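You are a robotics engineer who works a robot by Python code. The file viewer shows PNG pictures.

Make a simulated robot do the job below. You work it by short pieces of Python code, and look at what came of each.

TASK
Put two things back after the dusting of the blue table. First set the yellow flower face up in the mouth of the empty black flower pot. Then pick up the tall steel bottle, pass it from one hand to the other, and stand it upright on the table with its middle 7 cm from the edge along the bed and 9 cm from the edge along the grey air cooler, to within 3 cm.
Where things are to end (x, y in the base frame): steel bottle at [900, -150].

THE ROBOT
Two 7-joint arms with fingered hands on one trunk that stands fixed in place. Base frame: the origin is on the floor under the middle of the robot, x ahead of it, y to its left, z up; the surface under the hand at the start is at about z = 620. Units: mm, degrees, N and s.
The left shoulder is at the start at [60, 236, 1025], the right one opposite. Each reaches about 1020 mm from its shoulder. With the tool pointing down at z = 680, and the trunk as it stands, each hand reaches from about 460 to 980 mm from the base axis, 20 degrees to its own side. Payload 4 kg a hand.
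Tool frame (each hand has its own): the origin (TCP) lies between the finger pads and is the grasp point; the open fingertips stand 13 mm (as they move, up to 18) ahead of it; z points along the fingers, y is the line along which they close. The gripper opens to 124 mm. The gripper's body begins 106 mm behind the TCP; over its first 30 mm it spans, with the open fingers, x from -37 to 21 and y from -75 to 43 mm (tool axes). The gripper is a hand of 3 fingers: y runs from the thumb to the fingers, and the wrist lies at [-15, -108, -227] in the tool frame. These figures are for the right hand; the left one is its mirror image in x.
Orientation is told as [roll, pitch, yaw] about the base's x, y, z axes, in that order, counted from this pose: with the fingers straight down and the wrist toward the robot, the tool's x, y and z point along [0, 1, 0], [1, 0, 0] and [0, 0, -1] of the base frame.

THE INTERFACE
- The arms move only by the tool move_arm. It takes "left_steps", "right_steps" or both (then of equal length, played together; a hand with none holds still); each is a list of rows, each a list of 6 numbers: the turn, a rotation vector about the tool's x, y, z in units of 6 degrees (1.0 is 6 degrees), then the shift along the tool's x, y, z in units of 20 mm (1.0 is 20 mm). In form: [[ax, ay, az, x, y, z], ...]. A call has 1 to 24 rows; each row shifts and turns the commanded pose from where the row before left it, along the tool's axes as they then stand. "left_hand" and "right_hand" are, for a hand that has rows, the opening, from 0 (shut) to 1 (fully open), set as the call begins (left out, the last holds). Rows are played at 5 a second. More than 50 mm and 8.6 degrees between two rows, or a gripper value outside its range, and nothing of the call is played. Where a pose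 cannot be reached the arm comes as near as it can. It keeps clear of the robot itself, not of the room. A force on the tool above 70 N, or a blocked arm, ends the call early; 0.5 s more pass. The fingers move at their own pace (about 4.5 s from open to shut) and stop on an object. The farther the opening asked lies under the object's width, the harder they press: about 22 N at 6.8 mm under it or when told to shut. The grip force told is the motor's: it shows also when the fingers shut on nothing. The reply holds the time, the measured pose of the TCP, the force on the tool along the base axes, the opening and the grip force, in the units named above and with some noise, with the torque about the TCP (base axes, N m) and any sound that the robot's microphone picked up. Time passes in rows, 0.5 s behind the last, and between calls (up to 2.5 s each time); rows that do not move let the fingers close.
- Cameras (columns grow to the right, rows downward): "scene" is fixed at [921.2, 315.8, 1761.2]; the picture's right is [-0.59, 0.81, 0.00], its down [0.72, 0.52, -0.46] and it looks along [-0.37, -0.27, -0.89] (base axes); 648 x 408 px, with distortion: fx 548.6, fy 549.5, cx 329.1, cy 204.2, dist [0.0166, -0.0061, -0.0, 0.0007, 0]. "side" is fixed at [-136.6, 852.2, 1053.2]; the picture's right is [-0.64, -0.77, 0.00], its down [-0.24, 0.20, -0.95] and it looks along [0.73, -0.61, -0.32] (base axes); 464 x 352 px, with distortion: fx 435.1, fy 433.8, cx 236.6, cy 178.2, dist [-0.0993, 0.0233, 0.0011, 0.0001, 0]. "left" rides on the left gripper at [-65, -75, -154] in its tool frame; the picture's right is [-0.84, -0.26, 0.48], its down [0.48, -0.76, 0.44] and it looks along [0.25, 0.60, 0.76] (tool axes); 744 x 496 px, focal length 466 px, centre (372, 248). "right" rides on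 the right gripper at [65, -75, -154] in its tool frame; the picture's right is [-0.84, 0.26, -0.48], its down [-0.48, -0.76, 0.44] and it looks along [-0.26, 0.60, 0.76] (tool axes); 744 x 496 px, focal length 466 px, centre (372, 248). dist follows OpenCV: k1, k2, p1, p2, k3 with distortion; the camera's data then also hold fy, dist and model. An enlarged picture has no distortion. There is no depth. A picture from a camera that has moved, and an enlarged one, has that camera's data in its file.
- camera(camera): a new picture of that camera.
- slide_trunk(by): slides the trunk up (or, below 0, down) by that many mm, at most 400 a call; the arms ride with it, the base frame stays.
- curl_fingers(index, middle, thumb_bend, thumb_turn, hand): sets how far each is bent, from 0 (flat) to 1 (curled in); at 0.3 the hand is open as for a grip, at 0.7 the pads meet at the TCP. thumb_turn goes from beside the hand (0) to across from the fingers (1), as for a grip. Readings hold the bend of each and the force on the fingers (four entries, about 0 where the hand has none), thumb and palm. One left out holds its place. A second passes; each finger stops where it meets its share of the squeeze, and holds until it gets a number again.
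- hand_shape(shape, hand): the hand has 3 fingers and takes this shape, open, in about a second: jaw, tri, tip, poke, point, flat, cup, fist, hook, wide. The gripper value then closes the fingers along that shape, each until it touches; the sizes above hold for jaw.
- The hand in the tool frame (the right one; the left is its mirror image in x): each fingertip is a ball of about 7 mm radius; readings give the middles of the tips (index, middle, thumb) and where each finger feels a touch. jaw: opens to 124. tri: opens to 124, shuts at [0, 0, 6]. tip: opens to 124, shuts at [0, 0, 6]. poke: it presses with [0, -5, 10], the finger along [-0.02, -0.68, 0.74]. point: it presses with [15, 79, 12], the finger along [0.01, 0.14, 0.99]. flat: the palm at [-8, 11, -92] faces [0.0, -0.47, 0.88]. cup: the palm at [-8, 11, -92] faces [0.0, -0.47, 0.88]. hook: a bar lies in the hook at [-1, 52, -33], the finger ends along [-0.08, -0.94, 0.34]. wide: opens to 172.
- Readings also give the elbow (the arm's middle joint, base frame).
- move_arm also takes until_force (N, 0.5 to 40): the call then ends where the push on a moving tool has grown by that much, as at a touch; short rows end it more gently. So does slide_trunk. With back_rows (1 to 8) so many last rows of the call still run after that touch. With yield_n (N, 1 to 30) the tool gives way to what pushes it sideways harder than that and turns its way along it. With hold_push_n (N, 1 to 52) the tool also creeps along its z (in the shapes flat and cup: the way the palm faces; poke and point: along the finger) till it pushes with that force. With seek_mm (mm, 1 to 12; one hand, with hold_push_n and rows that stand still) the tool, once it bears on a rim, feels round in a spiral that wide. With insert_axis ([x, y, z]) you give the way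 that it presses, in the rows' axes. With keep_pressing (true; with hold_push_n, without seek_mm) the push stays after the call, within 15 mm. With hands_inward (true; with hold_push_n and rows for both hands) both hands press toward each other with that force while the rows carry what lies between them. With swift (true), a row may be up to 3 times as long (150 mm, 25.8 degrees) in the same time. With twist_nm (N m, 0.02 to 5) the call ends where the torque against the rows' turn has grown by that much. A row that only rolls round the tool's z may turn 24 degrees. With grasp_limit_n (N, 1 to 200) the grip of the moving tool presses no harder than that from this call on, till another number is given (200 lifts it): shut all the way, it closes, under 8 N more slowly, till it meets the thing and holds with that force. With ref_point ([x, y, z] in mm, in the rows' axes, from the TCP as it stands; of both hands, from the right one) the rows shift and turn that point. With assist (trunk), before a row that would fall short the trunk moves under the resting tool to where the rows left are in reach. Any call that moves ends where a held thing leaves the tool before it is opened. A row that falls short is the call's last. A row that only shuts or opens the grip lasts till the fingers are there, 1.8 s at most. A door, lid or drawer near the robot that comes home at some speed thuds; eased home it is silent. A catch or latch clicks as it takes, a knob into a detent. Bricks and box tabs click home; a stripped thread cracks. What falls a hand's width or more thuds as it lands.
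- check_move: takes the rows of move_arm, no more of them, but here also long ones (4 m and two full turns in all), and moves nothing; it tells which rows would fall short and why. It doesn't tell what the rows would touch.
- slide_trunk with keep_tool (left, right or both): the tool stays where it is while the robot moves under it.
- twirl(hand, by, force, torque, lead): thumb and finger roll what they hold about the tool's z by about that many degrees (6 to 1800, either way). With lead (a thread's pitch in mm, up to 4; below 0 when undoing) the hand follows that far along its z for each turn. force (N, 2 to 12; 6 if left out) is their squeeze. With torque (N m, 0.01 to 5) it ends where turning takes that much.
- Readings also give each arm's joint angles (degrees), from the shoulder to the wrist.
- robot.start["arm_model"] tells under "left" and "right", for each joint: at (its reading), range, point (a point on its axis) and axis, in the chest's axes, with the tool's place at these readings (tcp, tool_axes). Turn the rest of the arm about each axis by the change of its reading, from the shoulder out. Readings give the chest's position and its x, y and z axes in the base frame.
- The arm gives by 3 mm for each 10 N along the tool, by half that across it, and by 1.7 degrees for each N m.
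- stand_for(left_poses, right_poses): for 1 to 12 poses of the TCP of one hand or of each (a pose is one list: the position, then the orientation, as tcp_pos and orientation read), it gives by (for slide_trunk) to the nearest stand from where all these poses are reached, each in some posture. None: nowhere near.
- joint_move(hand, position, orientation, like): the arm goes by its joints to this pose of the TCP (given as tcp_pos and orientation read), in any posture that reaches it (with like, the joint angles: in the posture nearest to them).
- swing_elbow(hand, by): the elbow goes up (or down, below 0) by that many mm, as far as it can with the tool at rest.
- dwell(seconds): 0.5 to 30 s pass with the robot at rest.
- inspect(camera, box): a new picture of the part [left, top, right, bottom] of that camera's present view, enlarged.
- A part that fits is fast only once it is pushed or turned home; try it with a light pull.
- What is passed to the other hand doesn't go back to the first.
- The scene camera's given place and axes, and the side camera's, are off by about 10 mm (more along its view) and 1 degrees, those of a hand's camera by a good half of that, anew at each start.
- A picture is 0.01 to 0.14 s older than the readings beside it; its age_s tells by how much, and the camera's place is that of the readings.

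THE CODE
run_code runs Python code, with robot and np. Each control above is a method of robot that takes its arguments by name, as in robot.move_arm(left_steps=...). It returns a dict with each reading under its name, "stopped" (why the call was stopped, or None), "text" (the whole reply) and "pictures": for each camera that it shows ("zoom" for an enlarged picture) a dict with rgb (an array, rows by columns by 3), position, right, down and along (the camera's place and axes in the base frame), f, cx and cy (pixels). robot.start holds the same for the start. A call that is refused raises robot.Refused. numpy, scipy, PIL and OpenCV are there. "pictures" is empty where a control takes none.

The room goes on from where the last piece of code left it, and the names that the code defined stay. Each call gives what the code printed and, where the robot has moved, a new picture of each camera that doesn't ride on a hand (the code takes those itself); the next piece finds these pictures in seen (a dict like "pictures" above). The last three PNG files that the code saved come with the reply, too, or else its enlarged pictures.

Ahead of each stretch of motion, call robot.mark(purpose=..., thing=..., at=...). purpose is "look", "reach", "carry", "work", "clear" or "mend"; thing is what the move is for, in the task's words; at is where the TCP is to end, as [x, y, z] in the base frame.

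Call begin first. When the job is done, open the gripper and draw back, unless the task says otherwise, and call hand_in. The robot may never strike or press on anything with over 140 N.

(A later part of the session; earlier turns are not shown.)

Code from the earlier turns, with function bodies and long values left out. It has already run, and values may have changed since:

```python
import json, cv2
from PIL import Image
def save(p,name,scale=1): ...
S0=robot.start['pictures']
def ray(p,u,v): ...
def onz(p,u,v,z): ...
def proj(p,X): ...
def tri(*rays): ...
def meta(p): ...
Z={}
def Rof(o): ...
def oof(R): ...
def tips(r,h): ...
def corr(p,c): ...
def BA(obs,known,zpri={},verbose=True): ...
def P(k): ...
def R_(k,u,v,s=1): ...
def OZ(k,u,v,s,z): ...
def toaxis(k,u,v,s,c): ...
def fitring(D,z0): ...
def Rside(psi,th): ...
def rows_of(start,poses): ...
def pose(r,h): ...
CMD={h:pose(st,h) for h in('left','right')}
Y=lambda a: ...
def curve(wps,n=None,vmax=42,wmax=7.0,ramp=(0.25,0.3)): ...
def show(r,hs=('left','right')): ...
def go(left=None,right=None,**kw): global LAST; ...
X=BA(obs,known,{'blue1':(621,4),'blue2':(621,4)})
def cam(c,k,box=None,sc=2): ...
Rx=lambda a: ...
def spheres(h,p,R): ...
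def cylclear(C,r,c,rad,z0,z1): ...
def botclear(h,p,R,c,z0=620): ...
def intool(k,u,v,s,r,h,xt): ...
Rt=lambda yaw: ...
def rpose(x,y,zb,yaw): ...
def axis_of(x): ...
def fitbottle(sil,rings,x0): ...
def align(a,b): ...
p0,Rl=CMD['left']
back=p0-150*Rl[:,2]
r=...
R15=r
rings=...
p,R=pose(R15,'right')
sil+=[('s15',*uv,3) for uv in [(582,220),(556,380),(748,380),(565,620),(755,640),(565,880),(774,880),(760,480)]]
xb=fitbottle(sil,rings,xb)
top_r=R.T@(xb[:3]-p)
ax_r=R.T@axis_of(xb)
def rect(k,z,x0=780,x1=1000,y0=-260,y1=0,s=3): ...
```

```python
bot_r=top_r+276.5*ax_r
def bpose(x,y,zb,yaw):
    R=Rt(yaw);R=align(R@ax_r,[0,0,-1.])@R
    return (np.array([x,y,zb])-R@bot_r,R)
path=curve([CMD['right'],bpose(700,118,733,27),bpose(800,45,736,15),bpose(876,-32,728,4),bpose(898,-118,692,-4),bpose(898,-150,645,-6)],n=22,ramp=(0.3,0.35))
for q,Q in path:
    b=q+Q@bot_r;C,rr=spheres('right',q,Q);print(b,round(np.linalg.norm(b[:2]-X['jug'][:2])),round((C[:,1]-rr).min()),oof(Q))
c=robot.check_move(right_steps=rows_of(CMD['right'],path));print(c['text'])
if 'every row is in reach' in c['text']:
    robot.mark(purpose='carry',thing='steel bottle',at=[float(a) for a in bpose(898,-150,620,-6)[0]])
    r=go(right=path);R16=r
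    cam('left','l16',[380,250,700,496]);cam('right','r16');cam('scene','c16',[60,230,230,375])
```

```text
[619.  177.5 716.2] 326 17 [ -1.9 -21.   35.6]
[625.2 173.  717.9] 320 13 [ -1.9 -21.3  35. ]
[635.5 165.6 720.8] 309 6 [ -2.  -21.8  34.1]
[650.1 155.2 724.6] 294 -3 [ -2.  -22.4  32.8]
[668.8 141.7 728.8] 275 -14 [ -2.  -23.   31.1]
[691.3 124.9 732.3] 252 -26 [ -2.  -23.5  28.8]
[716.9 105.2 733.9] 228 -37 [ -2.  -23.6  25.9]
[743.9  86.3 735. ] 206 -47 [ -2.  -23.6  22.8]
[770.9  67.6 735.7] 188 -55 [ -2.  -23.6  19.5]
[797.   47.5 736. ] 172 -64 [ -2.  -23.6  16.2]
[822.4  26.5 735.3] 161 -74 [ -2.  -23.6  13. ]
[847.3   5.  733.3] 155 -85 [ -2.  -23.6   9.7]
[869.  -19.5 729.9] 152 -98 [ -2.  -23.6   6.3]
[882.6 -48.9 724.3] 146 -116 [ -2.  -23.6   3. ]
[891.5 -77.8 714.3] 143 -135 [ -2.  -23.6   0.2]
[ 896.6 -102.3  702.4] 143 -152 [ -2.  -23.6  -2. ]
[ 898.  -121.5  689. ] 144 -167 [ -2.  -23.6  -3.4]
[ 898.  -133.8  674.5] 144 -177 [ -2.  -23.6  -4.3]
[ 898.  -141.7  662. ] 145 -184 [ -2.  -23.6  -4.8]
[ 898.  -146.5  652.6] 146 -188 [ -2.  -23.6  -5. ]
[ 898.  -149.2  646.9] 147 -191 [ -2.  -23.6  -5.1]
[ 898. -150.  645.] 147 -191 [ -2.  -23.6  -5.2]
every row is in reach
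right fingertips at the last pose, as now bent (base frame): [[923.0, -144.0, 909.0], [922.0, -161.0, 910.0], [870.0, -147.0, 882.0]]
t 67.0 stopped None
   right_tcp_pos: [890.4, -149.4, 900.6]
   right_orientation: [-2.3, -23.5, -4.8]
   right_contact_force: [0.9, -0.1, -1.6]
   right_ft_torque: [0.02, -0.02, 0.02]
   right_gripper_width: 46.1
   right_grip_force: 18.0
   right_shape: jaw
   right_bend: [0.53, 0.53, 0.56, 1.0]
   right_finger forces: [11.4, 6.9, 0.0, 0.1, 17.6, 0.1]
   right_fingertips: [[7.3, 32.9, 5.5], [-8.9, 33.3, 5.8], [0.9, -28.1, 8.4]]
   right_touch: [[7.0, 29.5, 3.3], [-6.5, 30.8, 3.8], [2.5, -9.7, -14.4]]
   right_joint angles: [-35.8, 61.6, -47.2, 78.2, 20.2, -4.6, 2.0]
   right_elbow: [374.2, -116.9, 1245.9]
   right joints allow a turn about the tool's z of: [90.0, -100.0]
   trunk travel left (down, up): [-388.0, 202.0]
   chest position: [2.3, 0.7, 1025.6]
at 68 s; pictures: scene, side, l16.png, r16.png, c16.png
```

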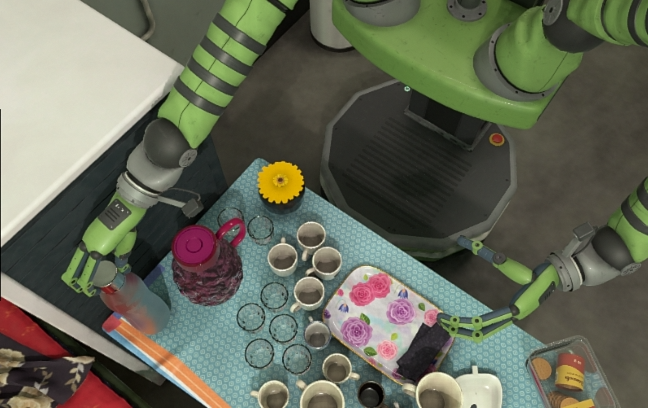

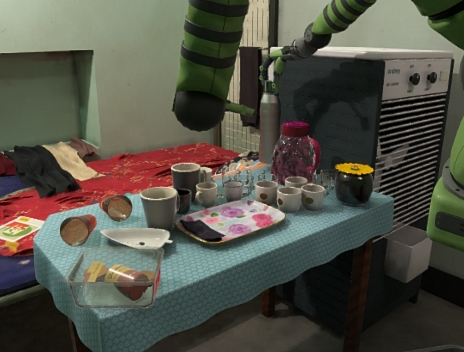

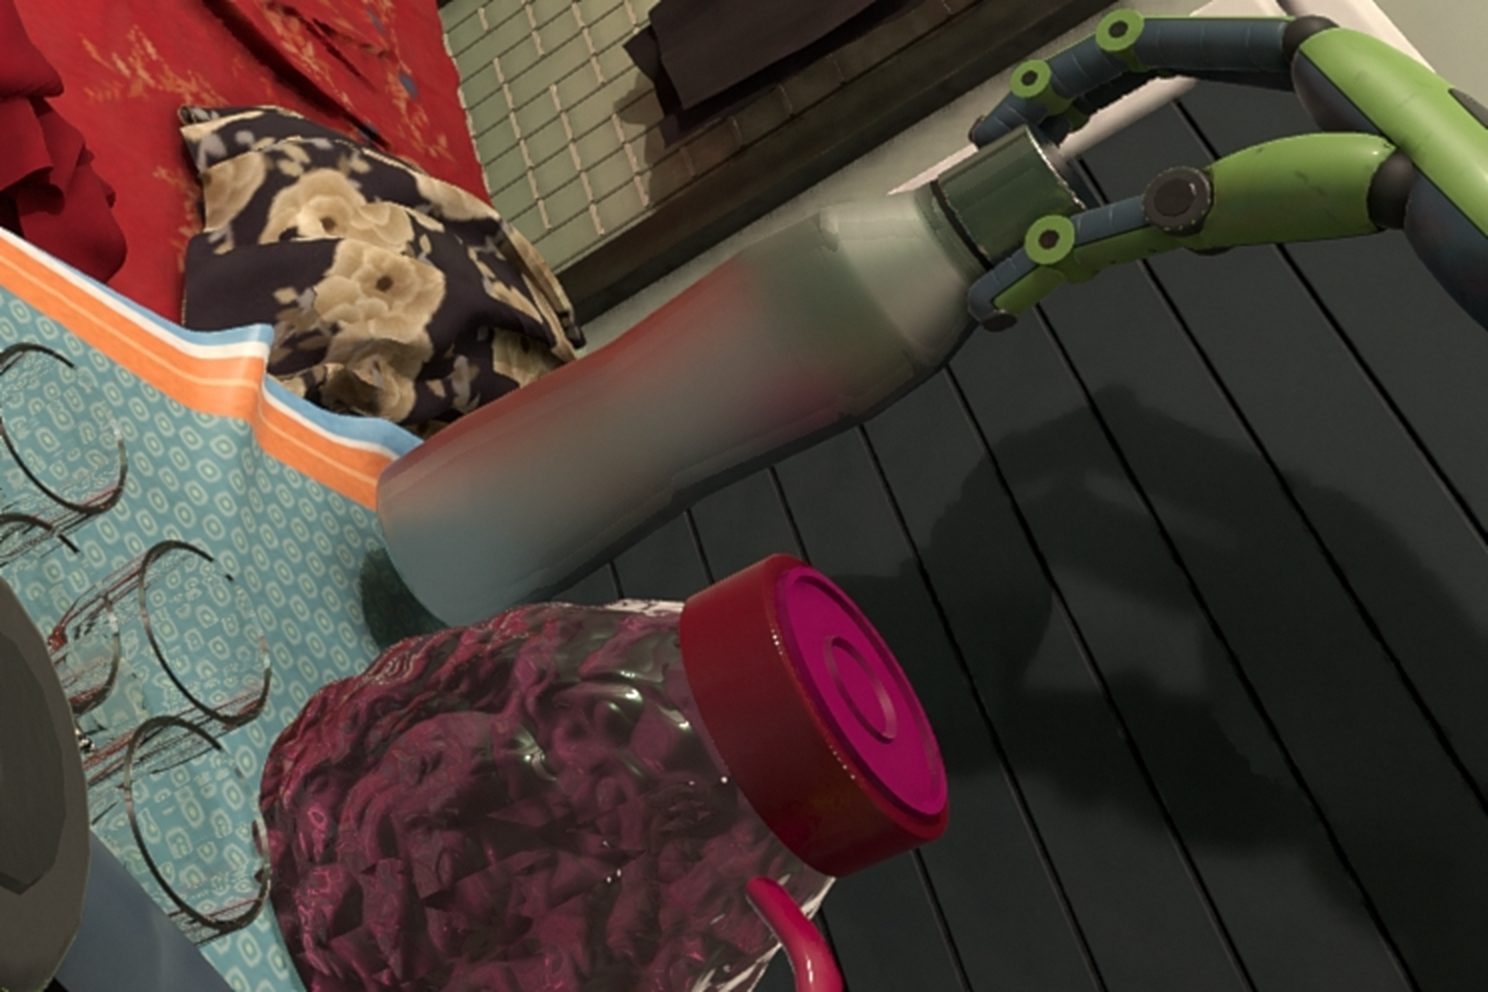

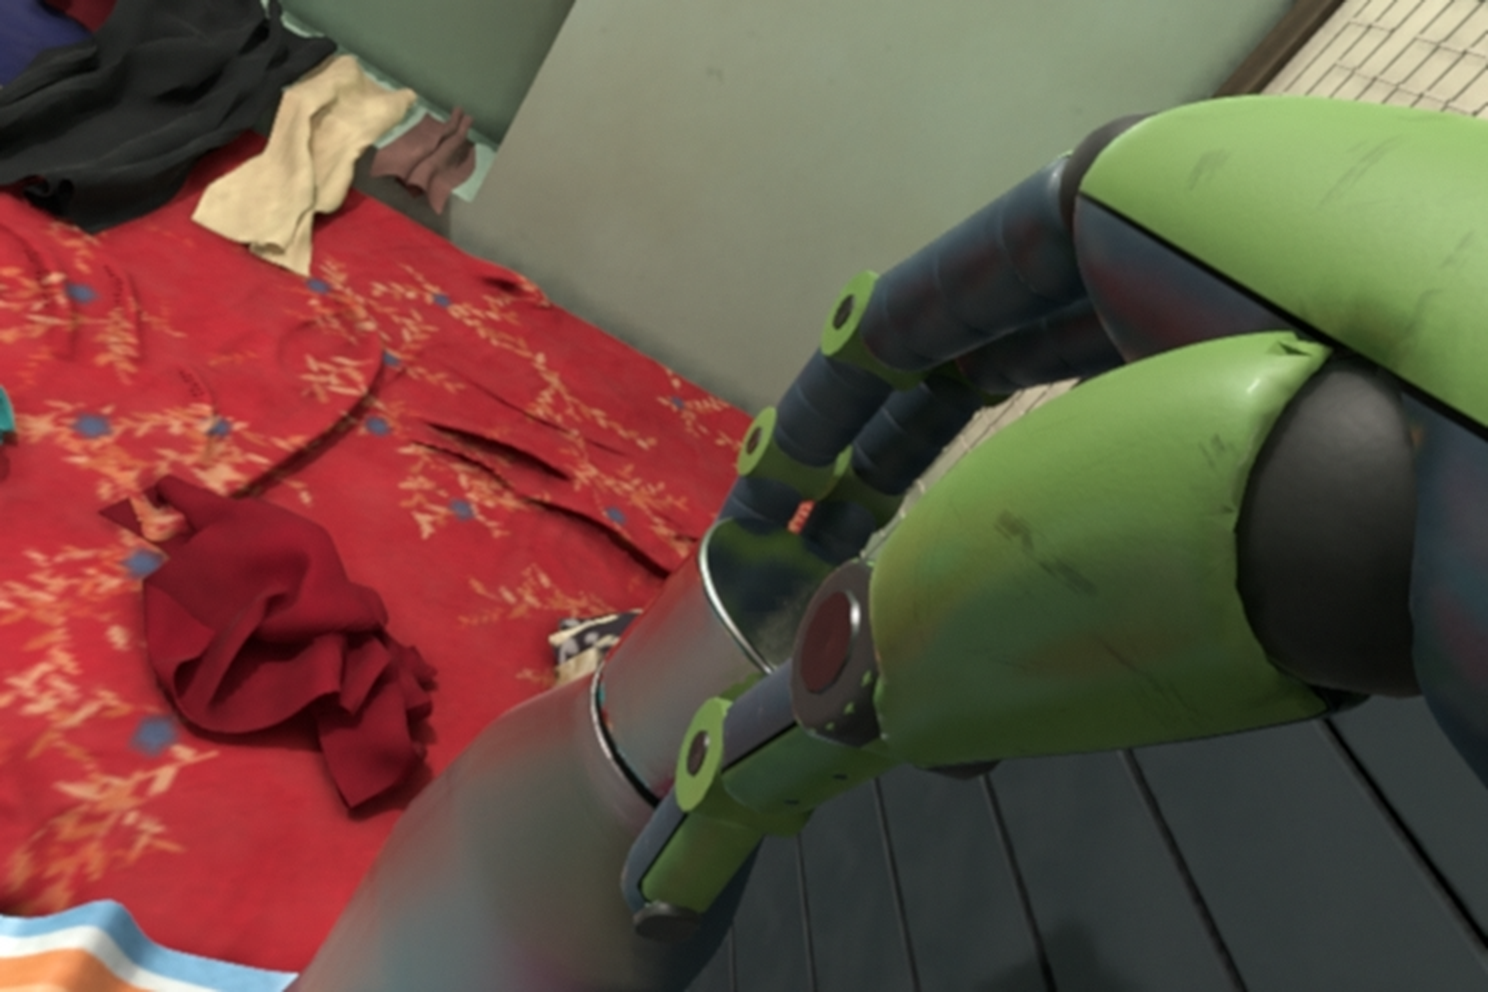

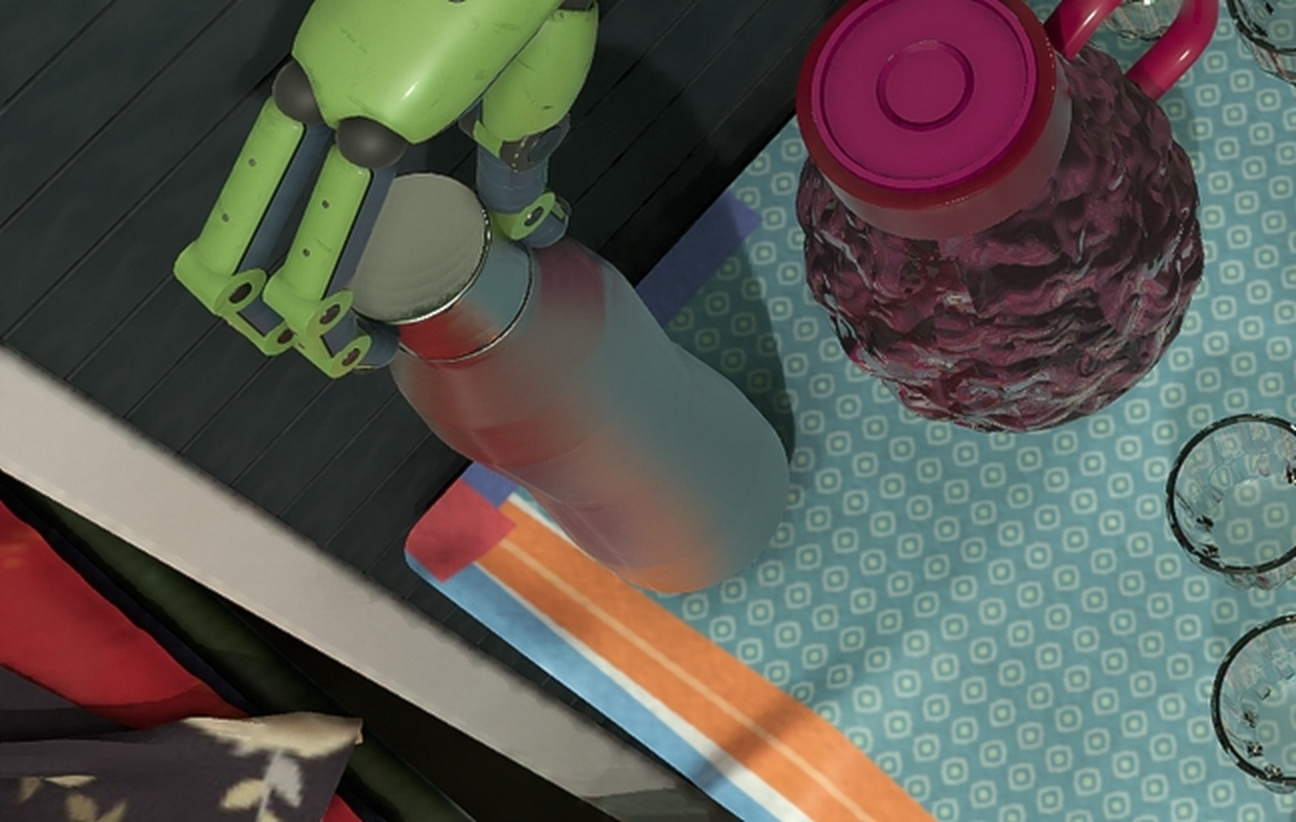

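```python
sil=[('l16',*uv,2) for uv in [(440,432),(560,366),(660,308),(760,243),(580,580),(720,488),(860,424),(378,510),(410,590)]]+[('r16',*uv,2) for uv in [(680,572),(625,635),(550,693),(440,775),(350,897),(300,975),(755,860)]]+[('c16',*uv,2) for uv in [(440,437),(540,503),(610,570),(675,594),(745,570),(789,490),(755,405),(650,305),(600,256)]]
rings=[('r16',*uv,2,0,22) for uv in [(701,555),(733,519),(800,535),(730,628),(770,672)]]+[('r16',*uv,2,34,22.2) for uv in [(600,710),(635,778)]]+[('c16',*uv,2,0,22) for uv in [(425,173),(488,235),(460,297),(400,322)]]
xb=fitbottle(sil,rings,np.array([898,-150,921,0,0.]))
p,R=pose(R16,'right');print(p+R@top_r,p+R@bot_r,CMD['right'][0])
```

```text
top [ 895.4 -148.   923.1] bottom [ 895.6 -150.4  646.6] lean 0.5 res [ 2.   2.4  2.2  1.6 -2.  -2.6 -1.9 -2.1 -3.4 -1.1 -0.5 -1.  -0.5  0.6 -0.6 -0.1  0.6 -1.4 -1.3 -1.7 -0.7  0.2  2.1  1.4 -0.   0.5  1.2  1.2  0.9  1.1  0.4
  0.7  0.4  2.   0.7  0.3]
[ 897.1 -152.   923. ] [ 896.6 -153.3  646.5] [ 891.3 -147.3  899.1]
at 68 s; pictures: none, as the robot has not moved
```

```python
p0,Rq=CMD['right']
dz=[3,8,13,17.5,21,23.5,25.3,26.8,28,29.2,30.4,31.6,32.8,34]
path=[(p0+np.array([3.0,1.0,0])*min(1,d/18)+[0,0,-d],Rq) for d in dz]
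r=go(right=path,until_force=4.5);R17=r
cam('left','l17',[380,250,700,496]);cam('right','r17');cam('scene','c17',[60,230,230,375])
```

```text
t 73.3 stopped stopped in row 13 (right hand): the force on the tool changed by as much as was asked; the commanded pose now lies on the row's line, as far along as the tool got
   right_tcp_pos: [893.4, -147.8, 873.0]
   right_orientation: [-2.2, -23.6, -5.0]
   right_contact_force: [0.2, -1.0, 0.8]
   right_ft_torque: [0.04, -0.07, -0.05]
   right_gripper_width: 45.5
   right_grip_force: 17.5
   right_shape: jaw
   right_bend: [0.53, 0.53, 0.57, 1.0]
   right_finger forces: [10.8, 7.2, 0.1, 0.1, 17.5, 0.1]
   right_fingertips: [[7.3, 32.9, 5.5], [-9.1, 33.6, 5.5], [-1.3, -27.6, 8.5]]
   right_touch: [[6.2, 29.0, 4.0], [-6.6, 30.0, 4.1], [2.5, -8.7, -14.7]]
   right_joint angles: [-34.4, 63.9, -46.0, 77.5, 20.5, -6.7, 2.5]
   right_elbow: [381.0, -114.6, 1231.6]
   right joints allow a turn about the tool's z of: [90.0, -100.0]
   trunk travel left (down, up): [-388.0, 202.0]
   chest position: [2.1, 0.8, 1025.5]
   stopped in row 13 (right hand): the force on the tool changed by as much as was asked; the commanded pose now lies on the row's line, as far along as the tool got
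at 75 s; pictures: scene, side, l17.png, r17.png, c17.png
```

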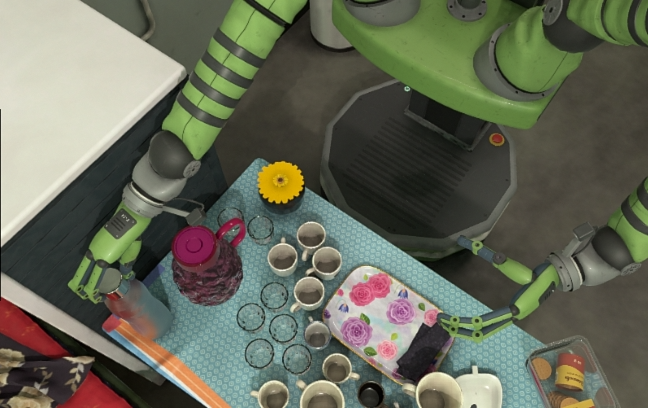

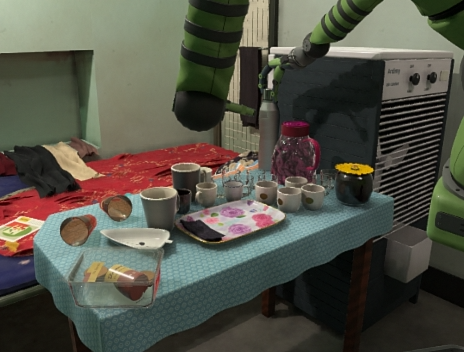

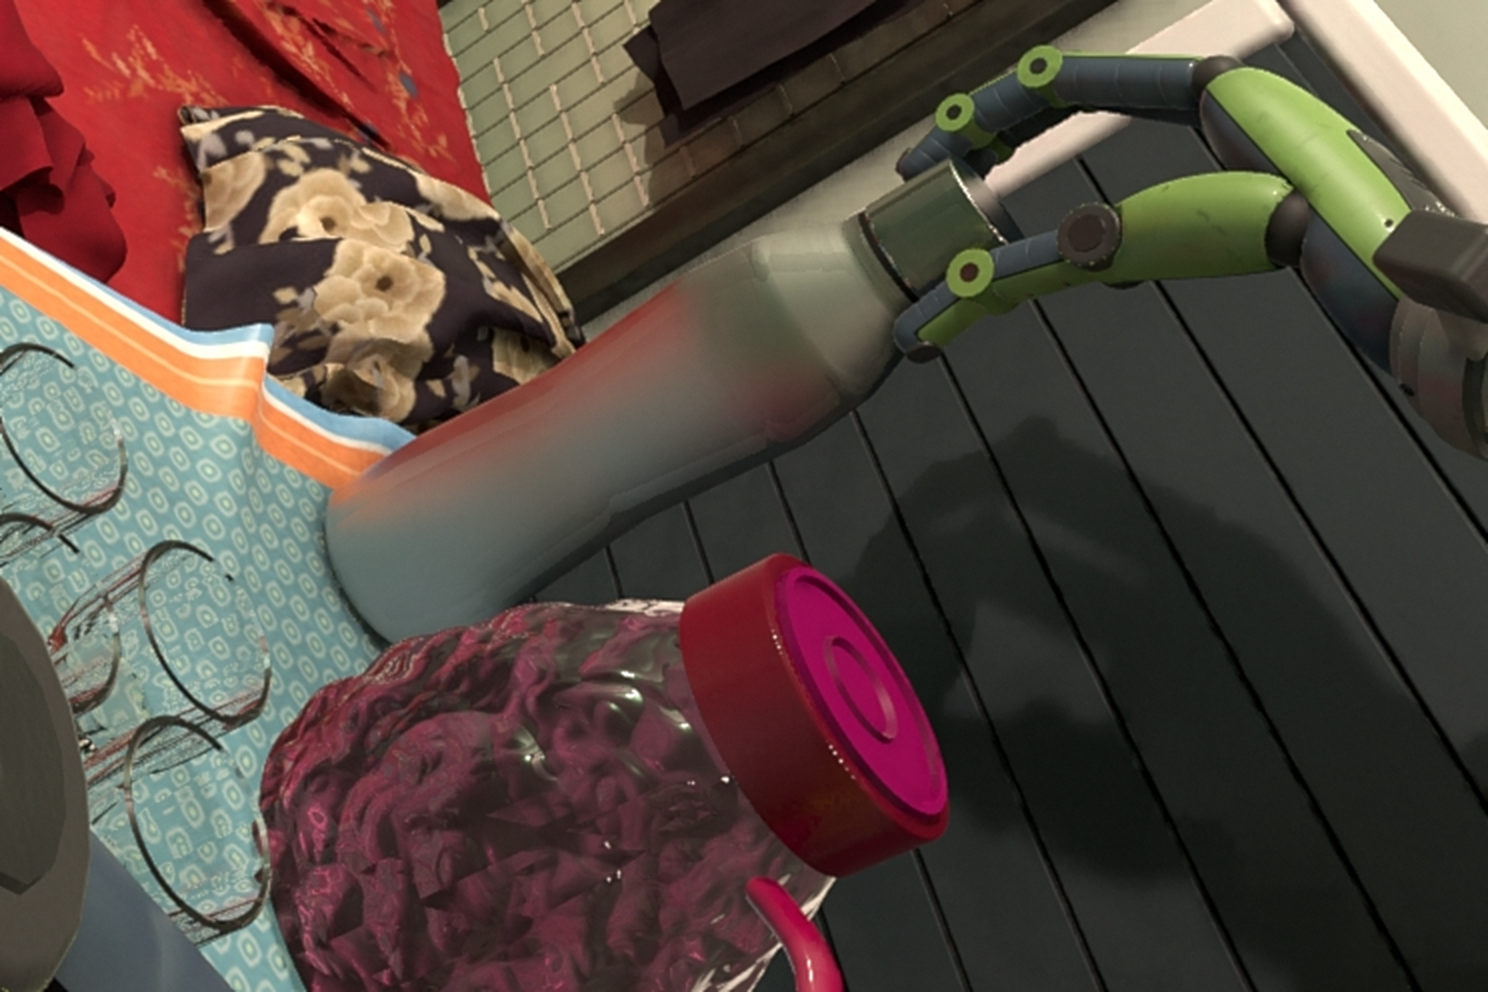

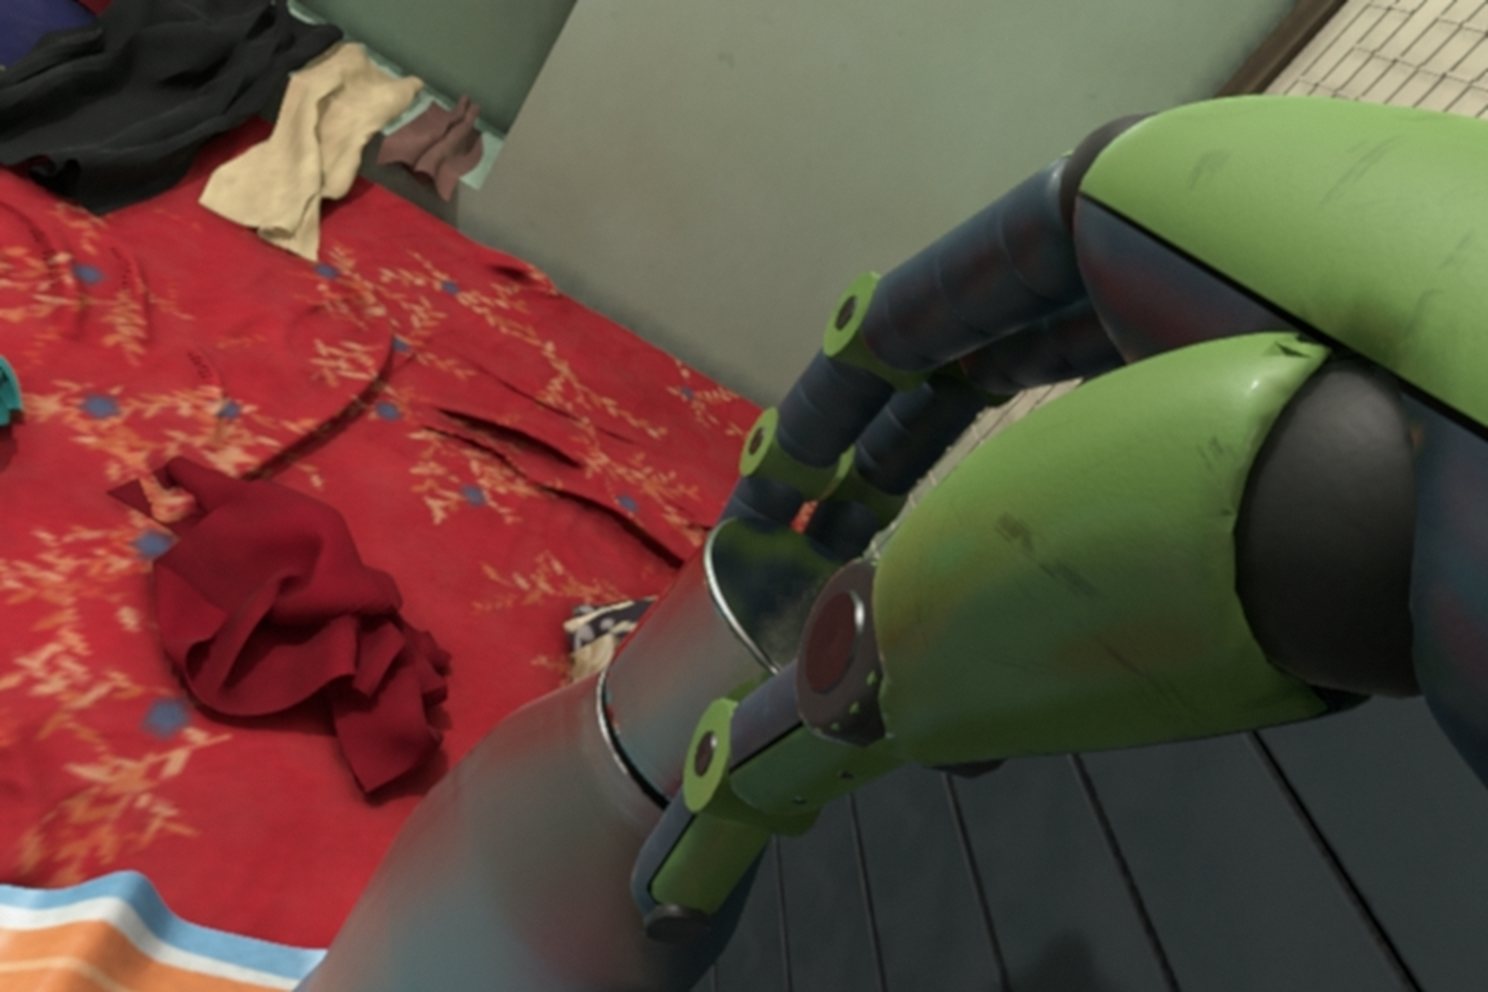

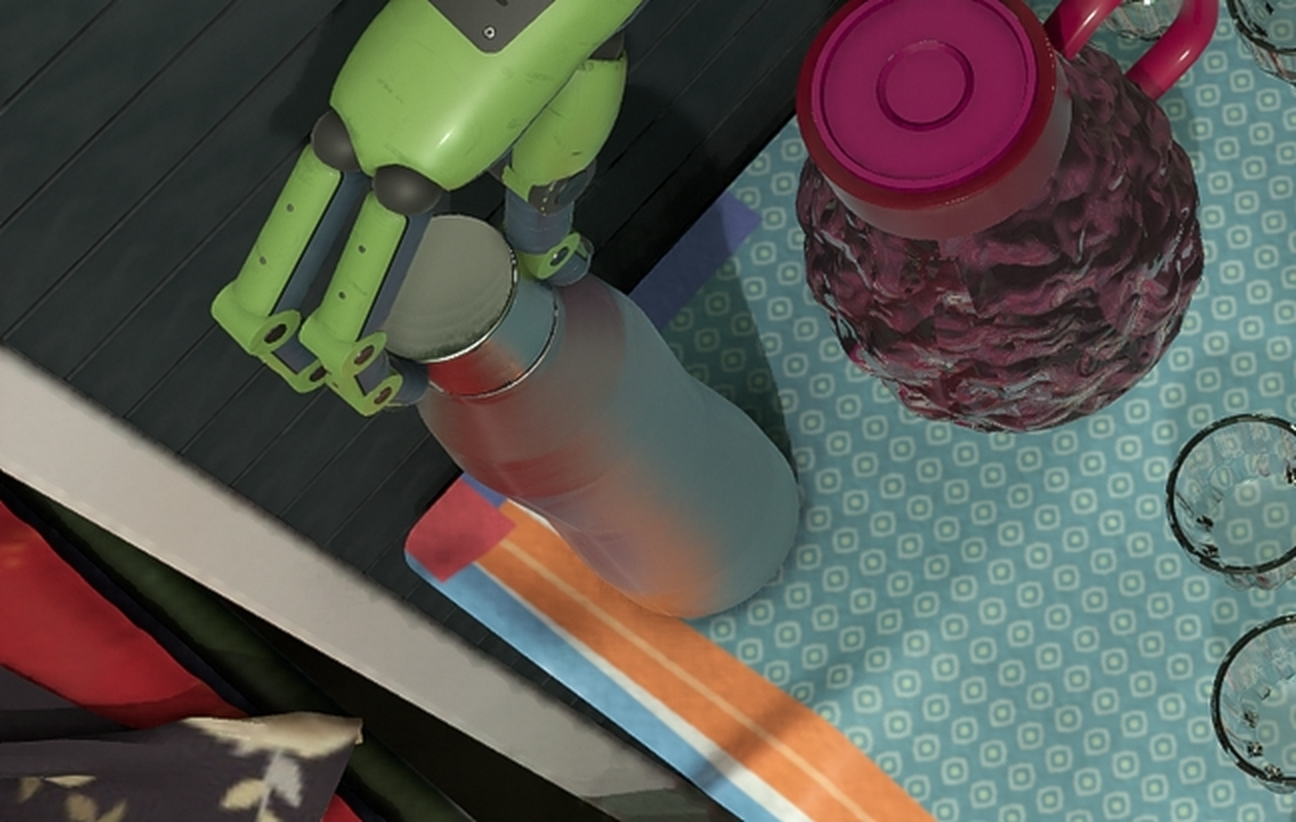

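```python
p0,Rq=CMD['right']
e=p0+[-110,25,125]
robot.mark(purpose='clear',thing='steel bottle',at=[float(a) for a in e])
path=[CMD['right']]+curve([CMD['right'],(p0+[-2,0,50],Rq),(p0+[-35,6,100],Rq),(e,Rq)],n=10,ramp=(0.4,0.35))
r=go(right=path,right_hand=1.0);R18=r
cam('left','l18',[380,250,700,496]);cam('side','s18',[235,75,400,215],3);cam('scene','c18',[60,230,230,375])
```

```text
t 79.3 stopped None
   right_tcp_pos: [783.3, -120.9, 996.1]
   right_orientation: [-2.2, -23.8, -5.3]
   right_contact_force: [0.8, -0.1, -0.6]
   right_ft_torque: [0.03, -0.08, 0.03]
   right_gripper_width: 118.5
   right_grip_force: 0.1
   right_shape: jaw
   right_bend: [0.3, 0.3, 0.24, 0.98]
   right_finger forces: [0.1, 0.0, 0.0, 0.0, 0.0, 0.0]
   right_fingertips: [[8.0, 69.2, 4.6], [-8.6, 69.2, 5.5], [-0.2, -69.6, 2.1]]
   right_joint angles: [-57.2, 50.1, -60.0, 98.4, 21.2, -3.8, 2.7]
   right_elbow: [260.9, -84.3, 1336.9]
   right joints allow a turn about the tool's z of: [150.0, -170.0]
   trunk travel left (down, up): [-388.0, 202.0]
   chest position: [1.8, 0.8, 1025.6]
at 81 s; pictures: scene, side, l18.png, s18.png, c18.png
```

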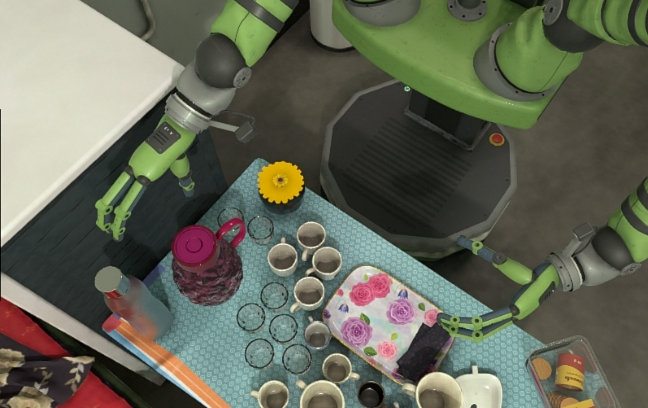

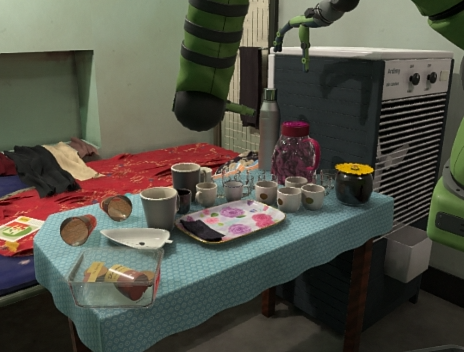

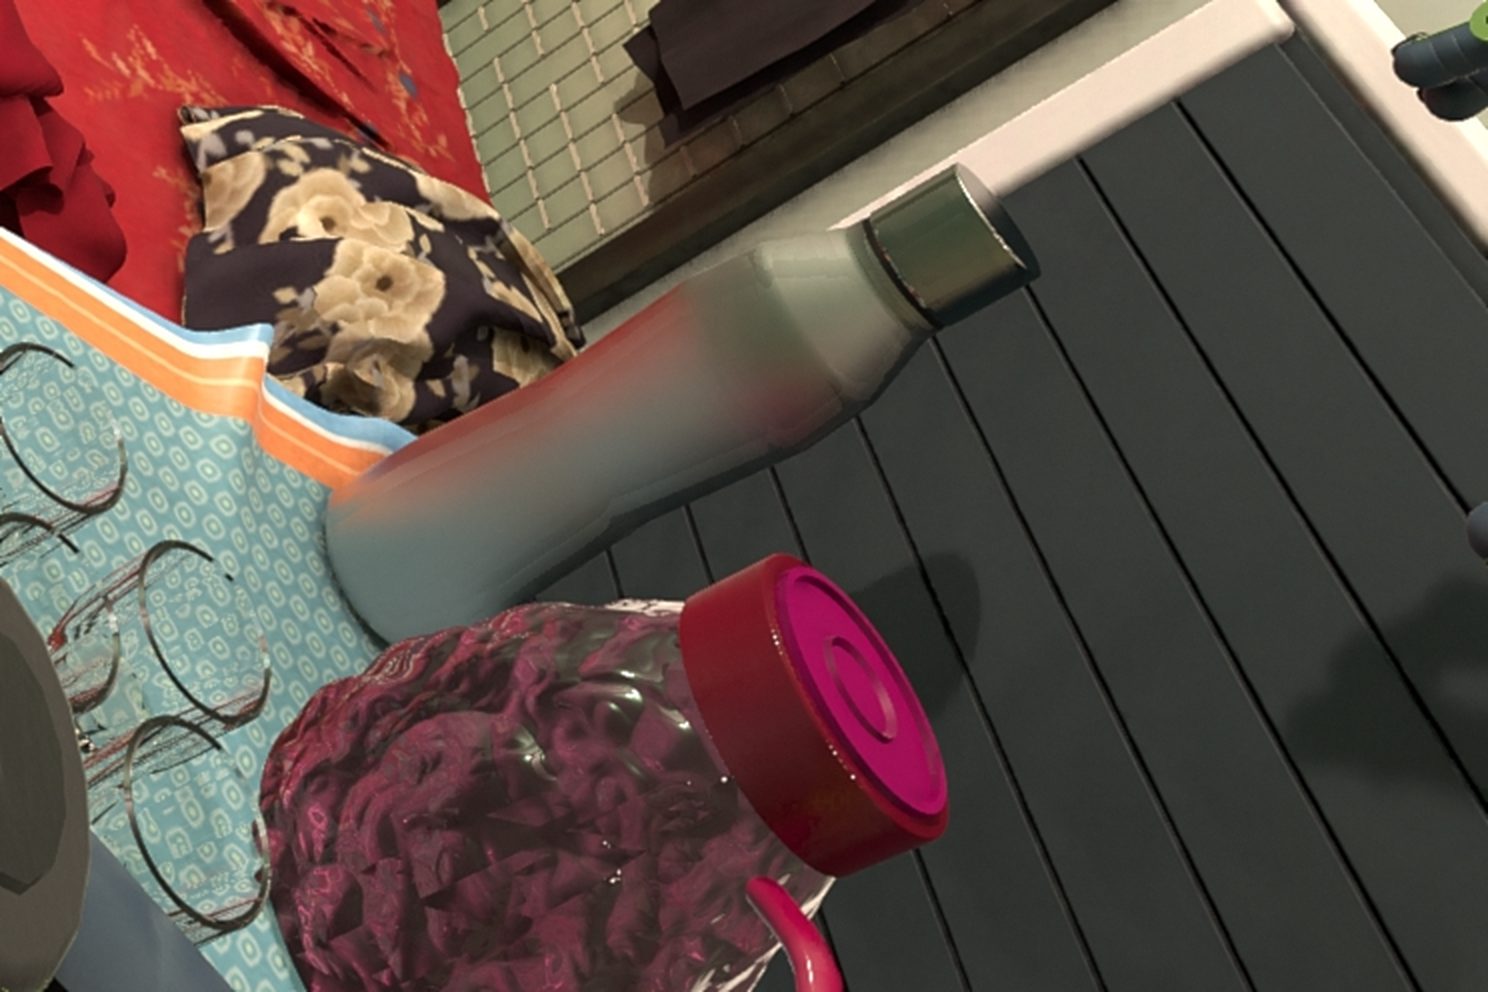

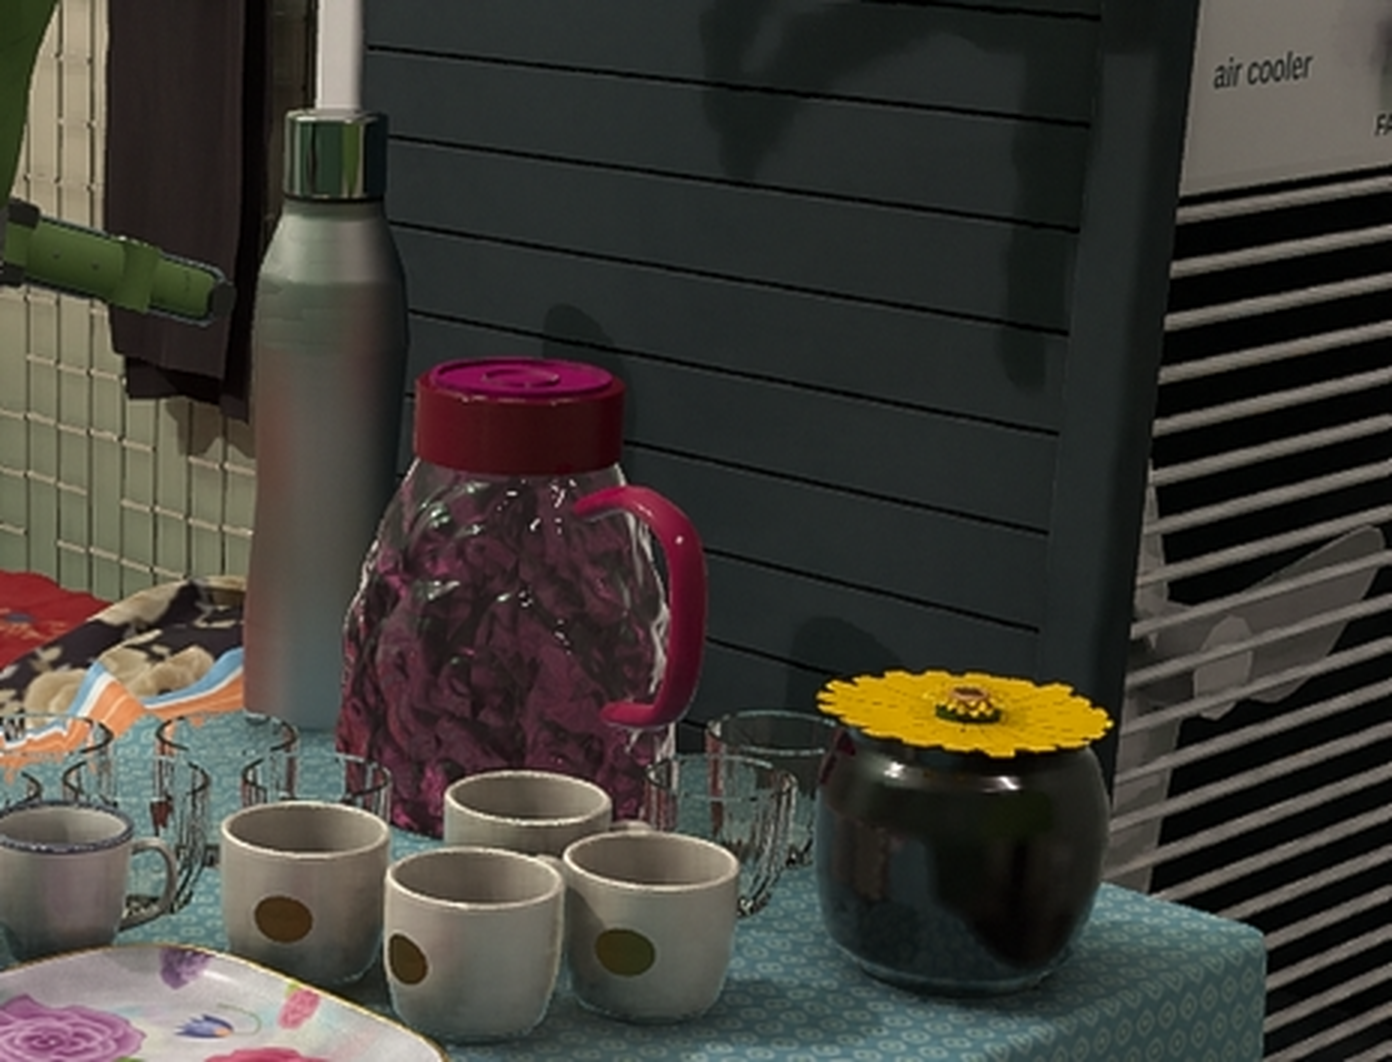

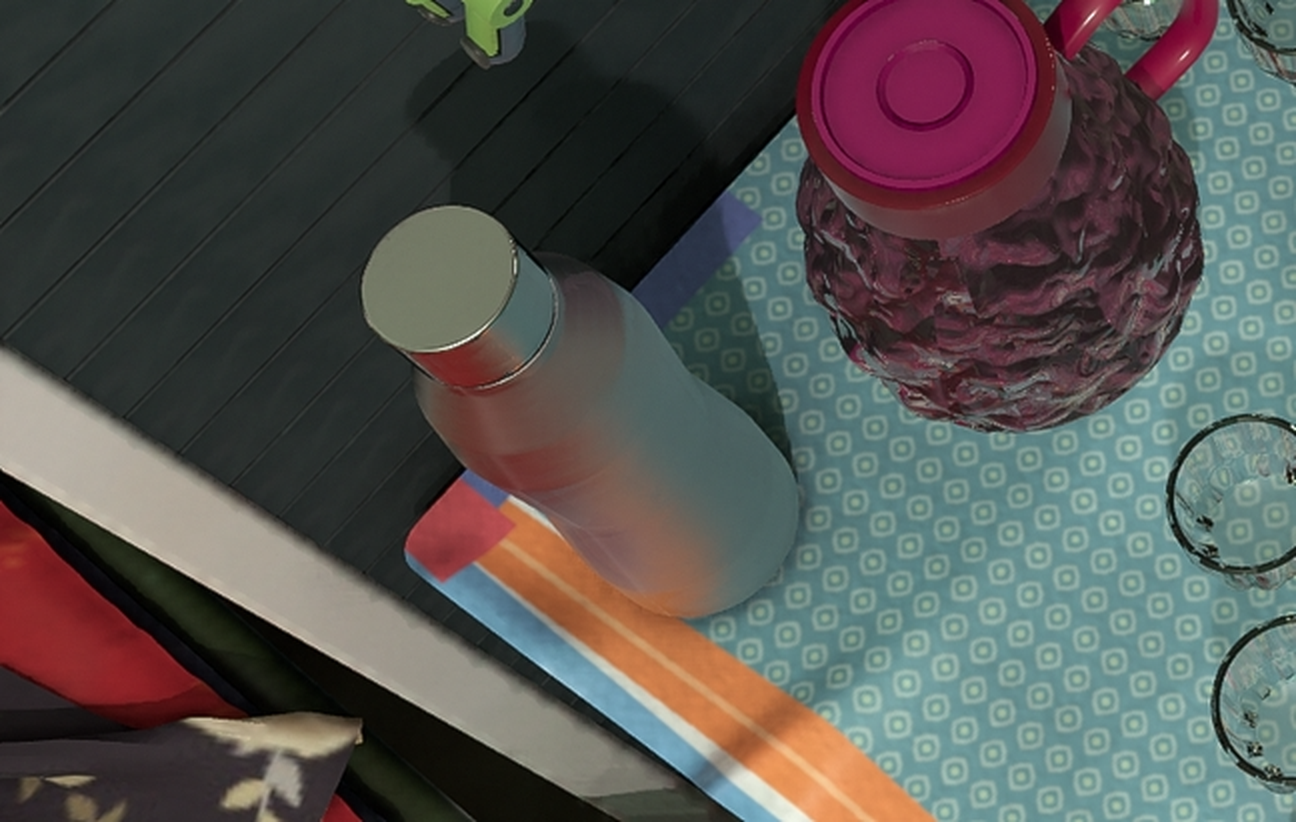

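```python
T,e=tri(R_('c18',440,280,2),R_('s18',337,116,3),R_('l18',997,220,2));print('cap',T,e)
eb=OZ('c18',520,647,2,622);ec=OZ('cgz',420,268,2,621);print('edges',eb,ec,'bed',eb[0]-T[0],'cooler',T[1]-ec[1])
a=np.asarray(S0['scene']['rgb']).astype(float);b=np.asarray(robot.camera(camera='scene')['pictures']['scene']['rgb']).astype(float)
Image.fromarray(np.clip(np.abs(a-b)*2,0,255).astype(np.uint8)).resize((1296,816)).save('diff.png')
```

```text
cap [ 898.2 -150.5  894.3] [0.5076138933394162, 1.9332993196169295, 2.2788906203997343]
edges [ 969.5 -172.8  622. ] [ 902.9 -236.1  621. ] bed 71.37013393967743 cooler 85.53455435007157
at 83 s; pictures: diff.png
```

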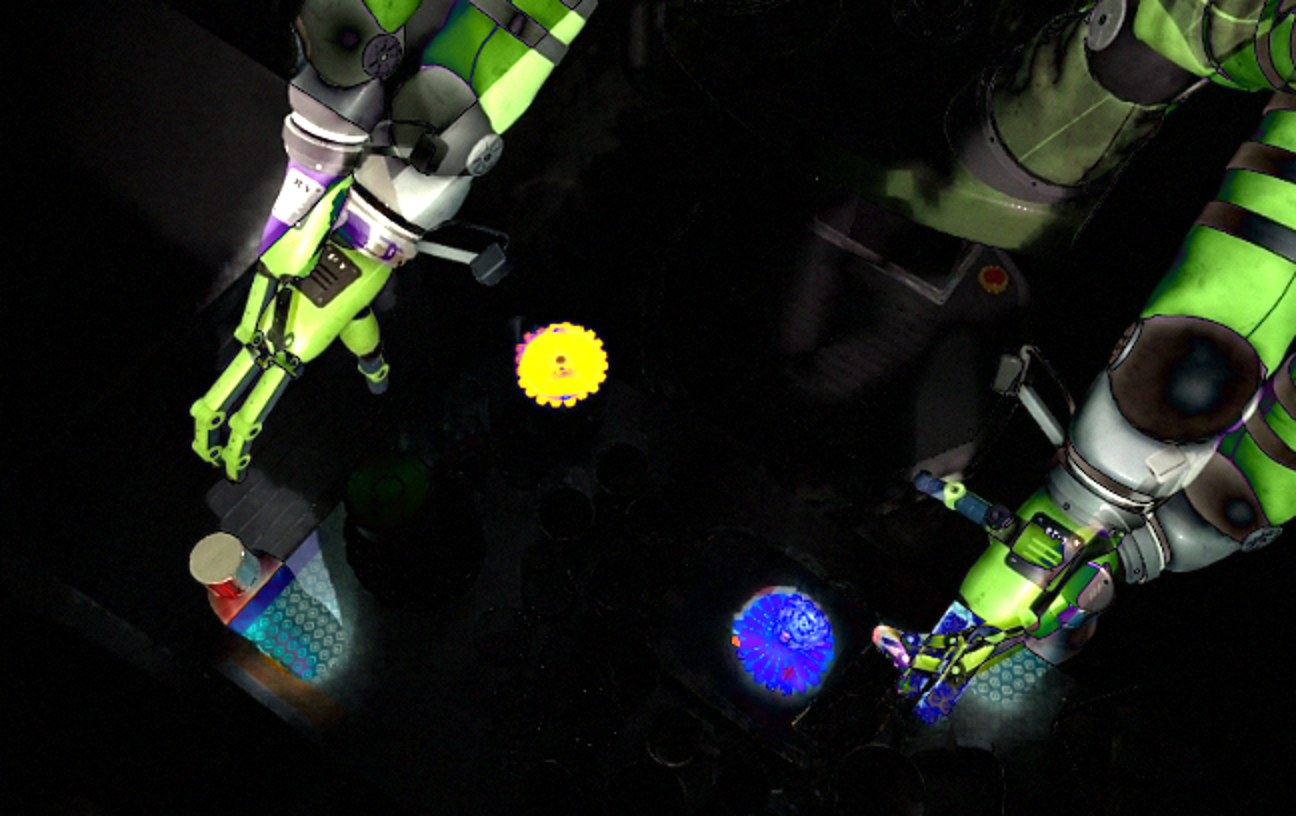

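Request:
hand_in()

```text
Handed in.
```

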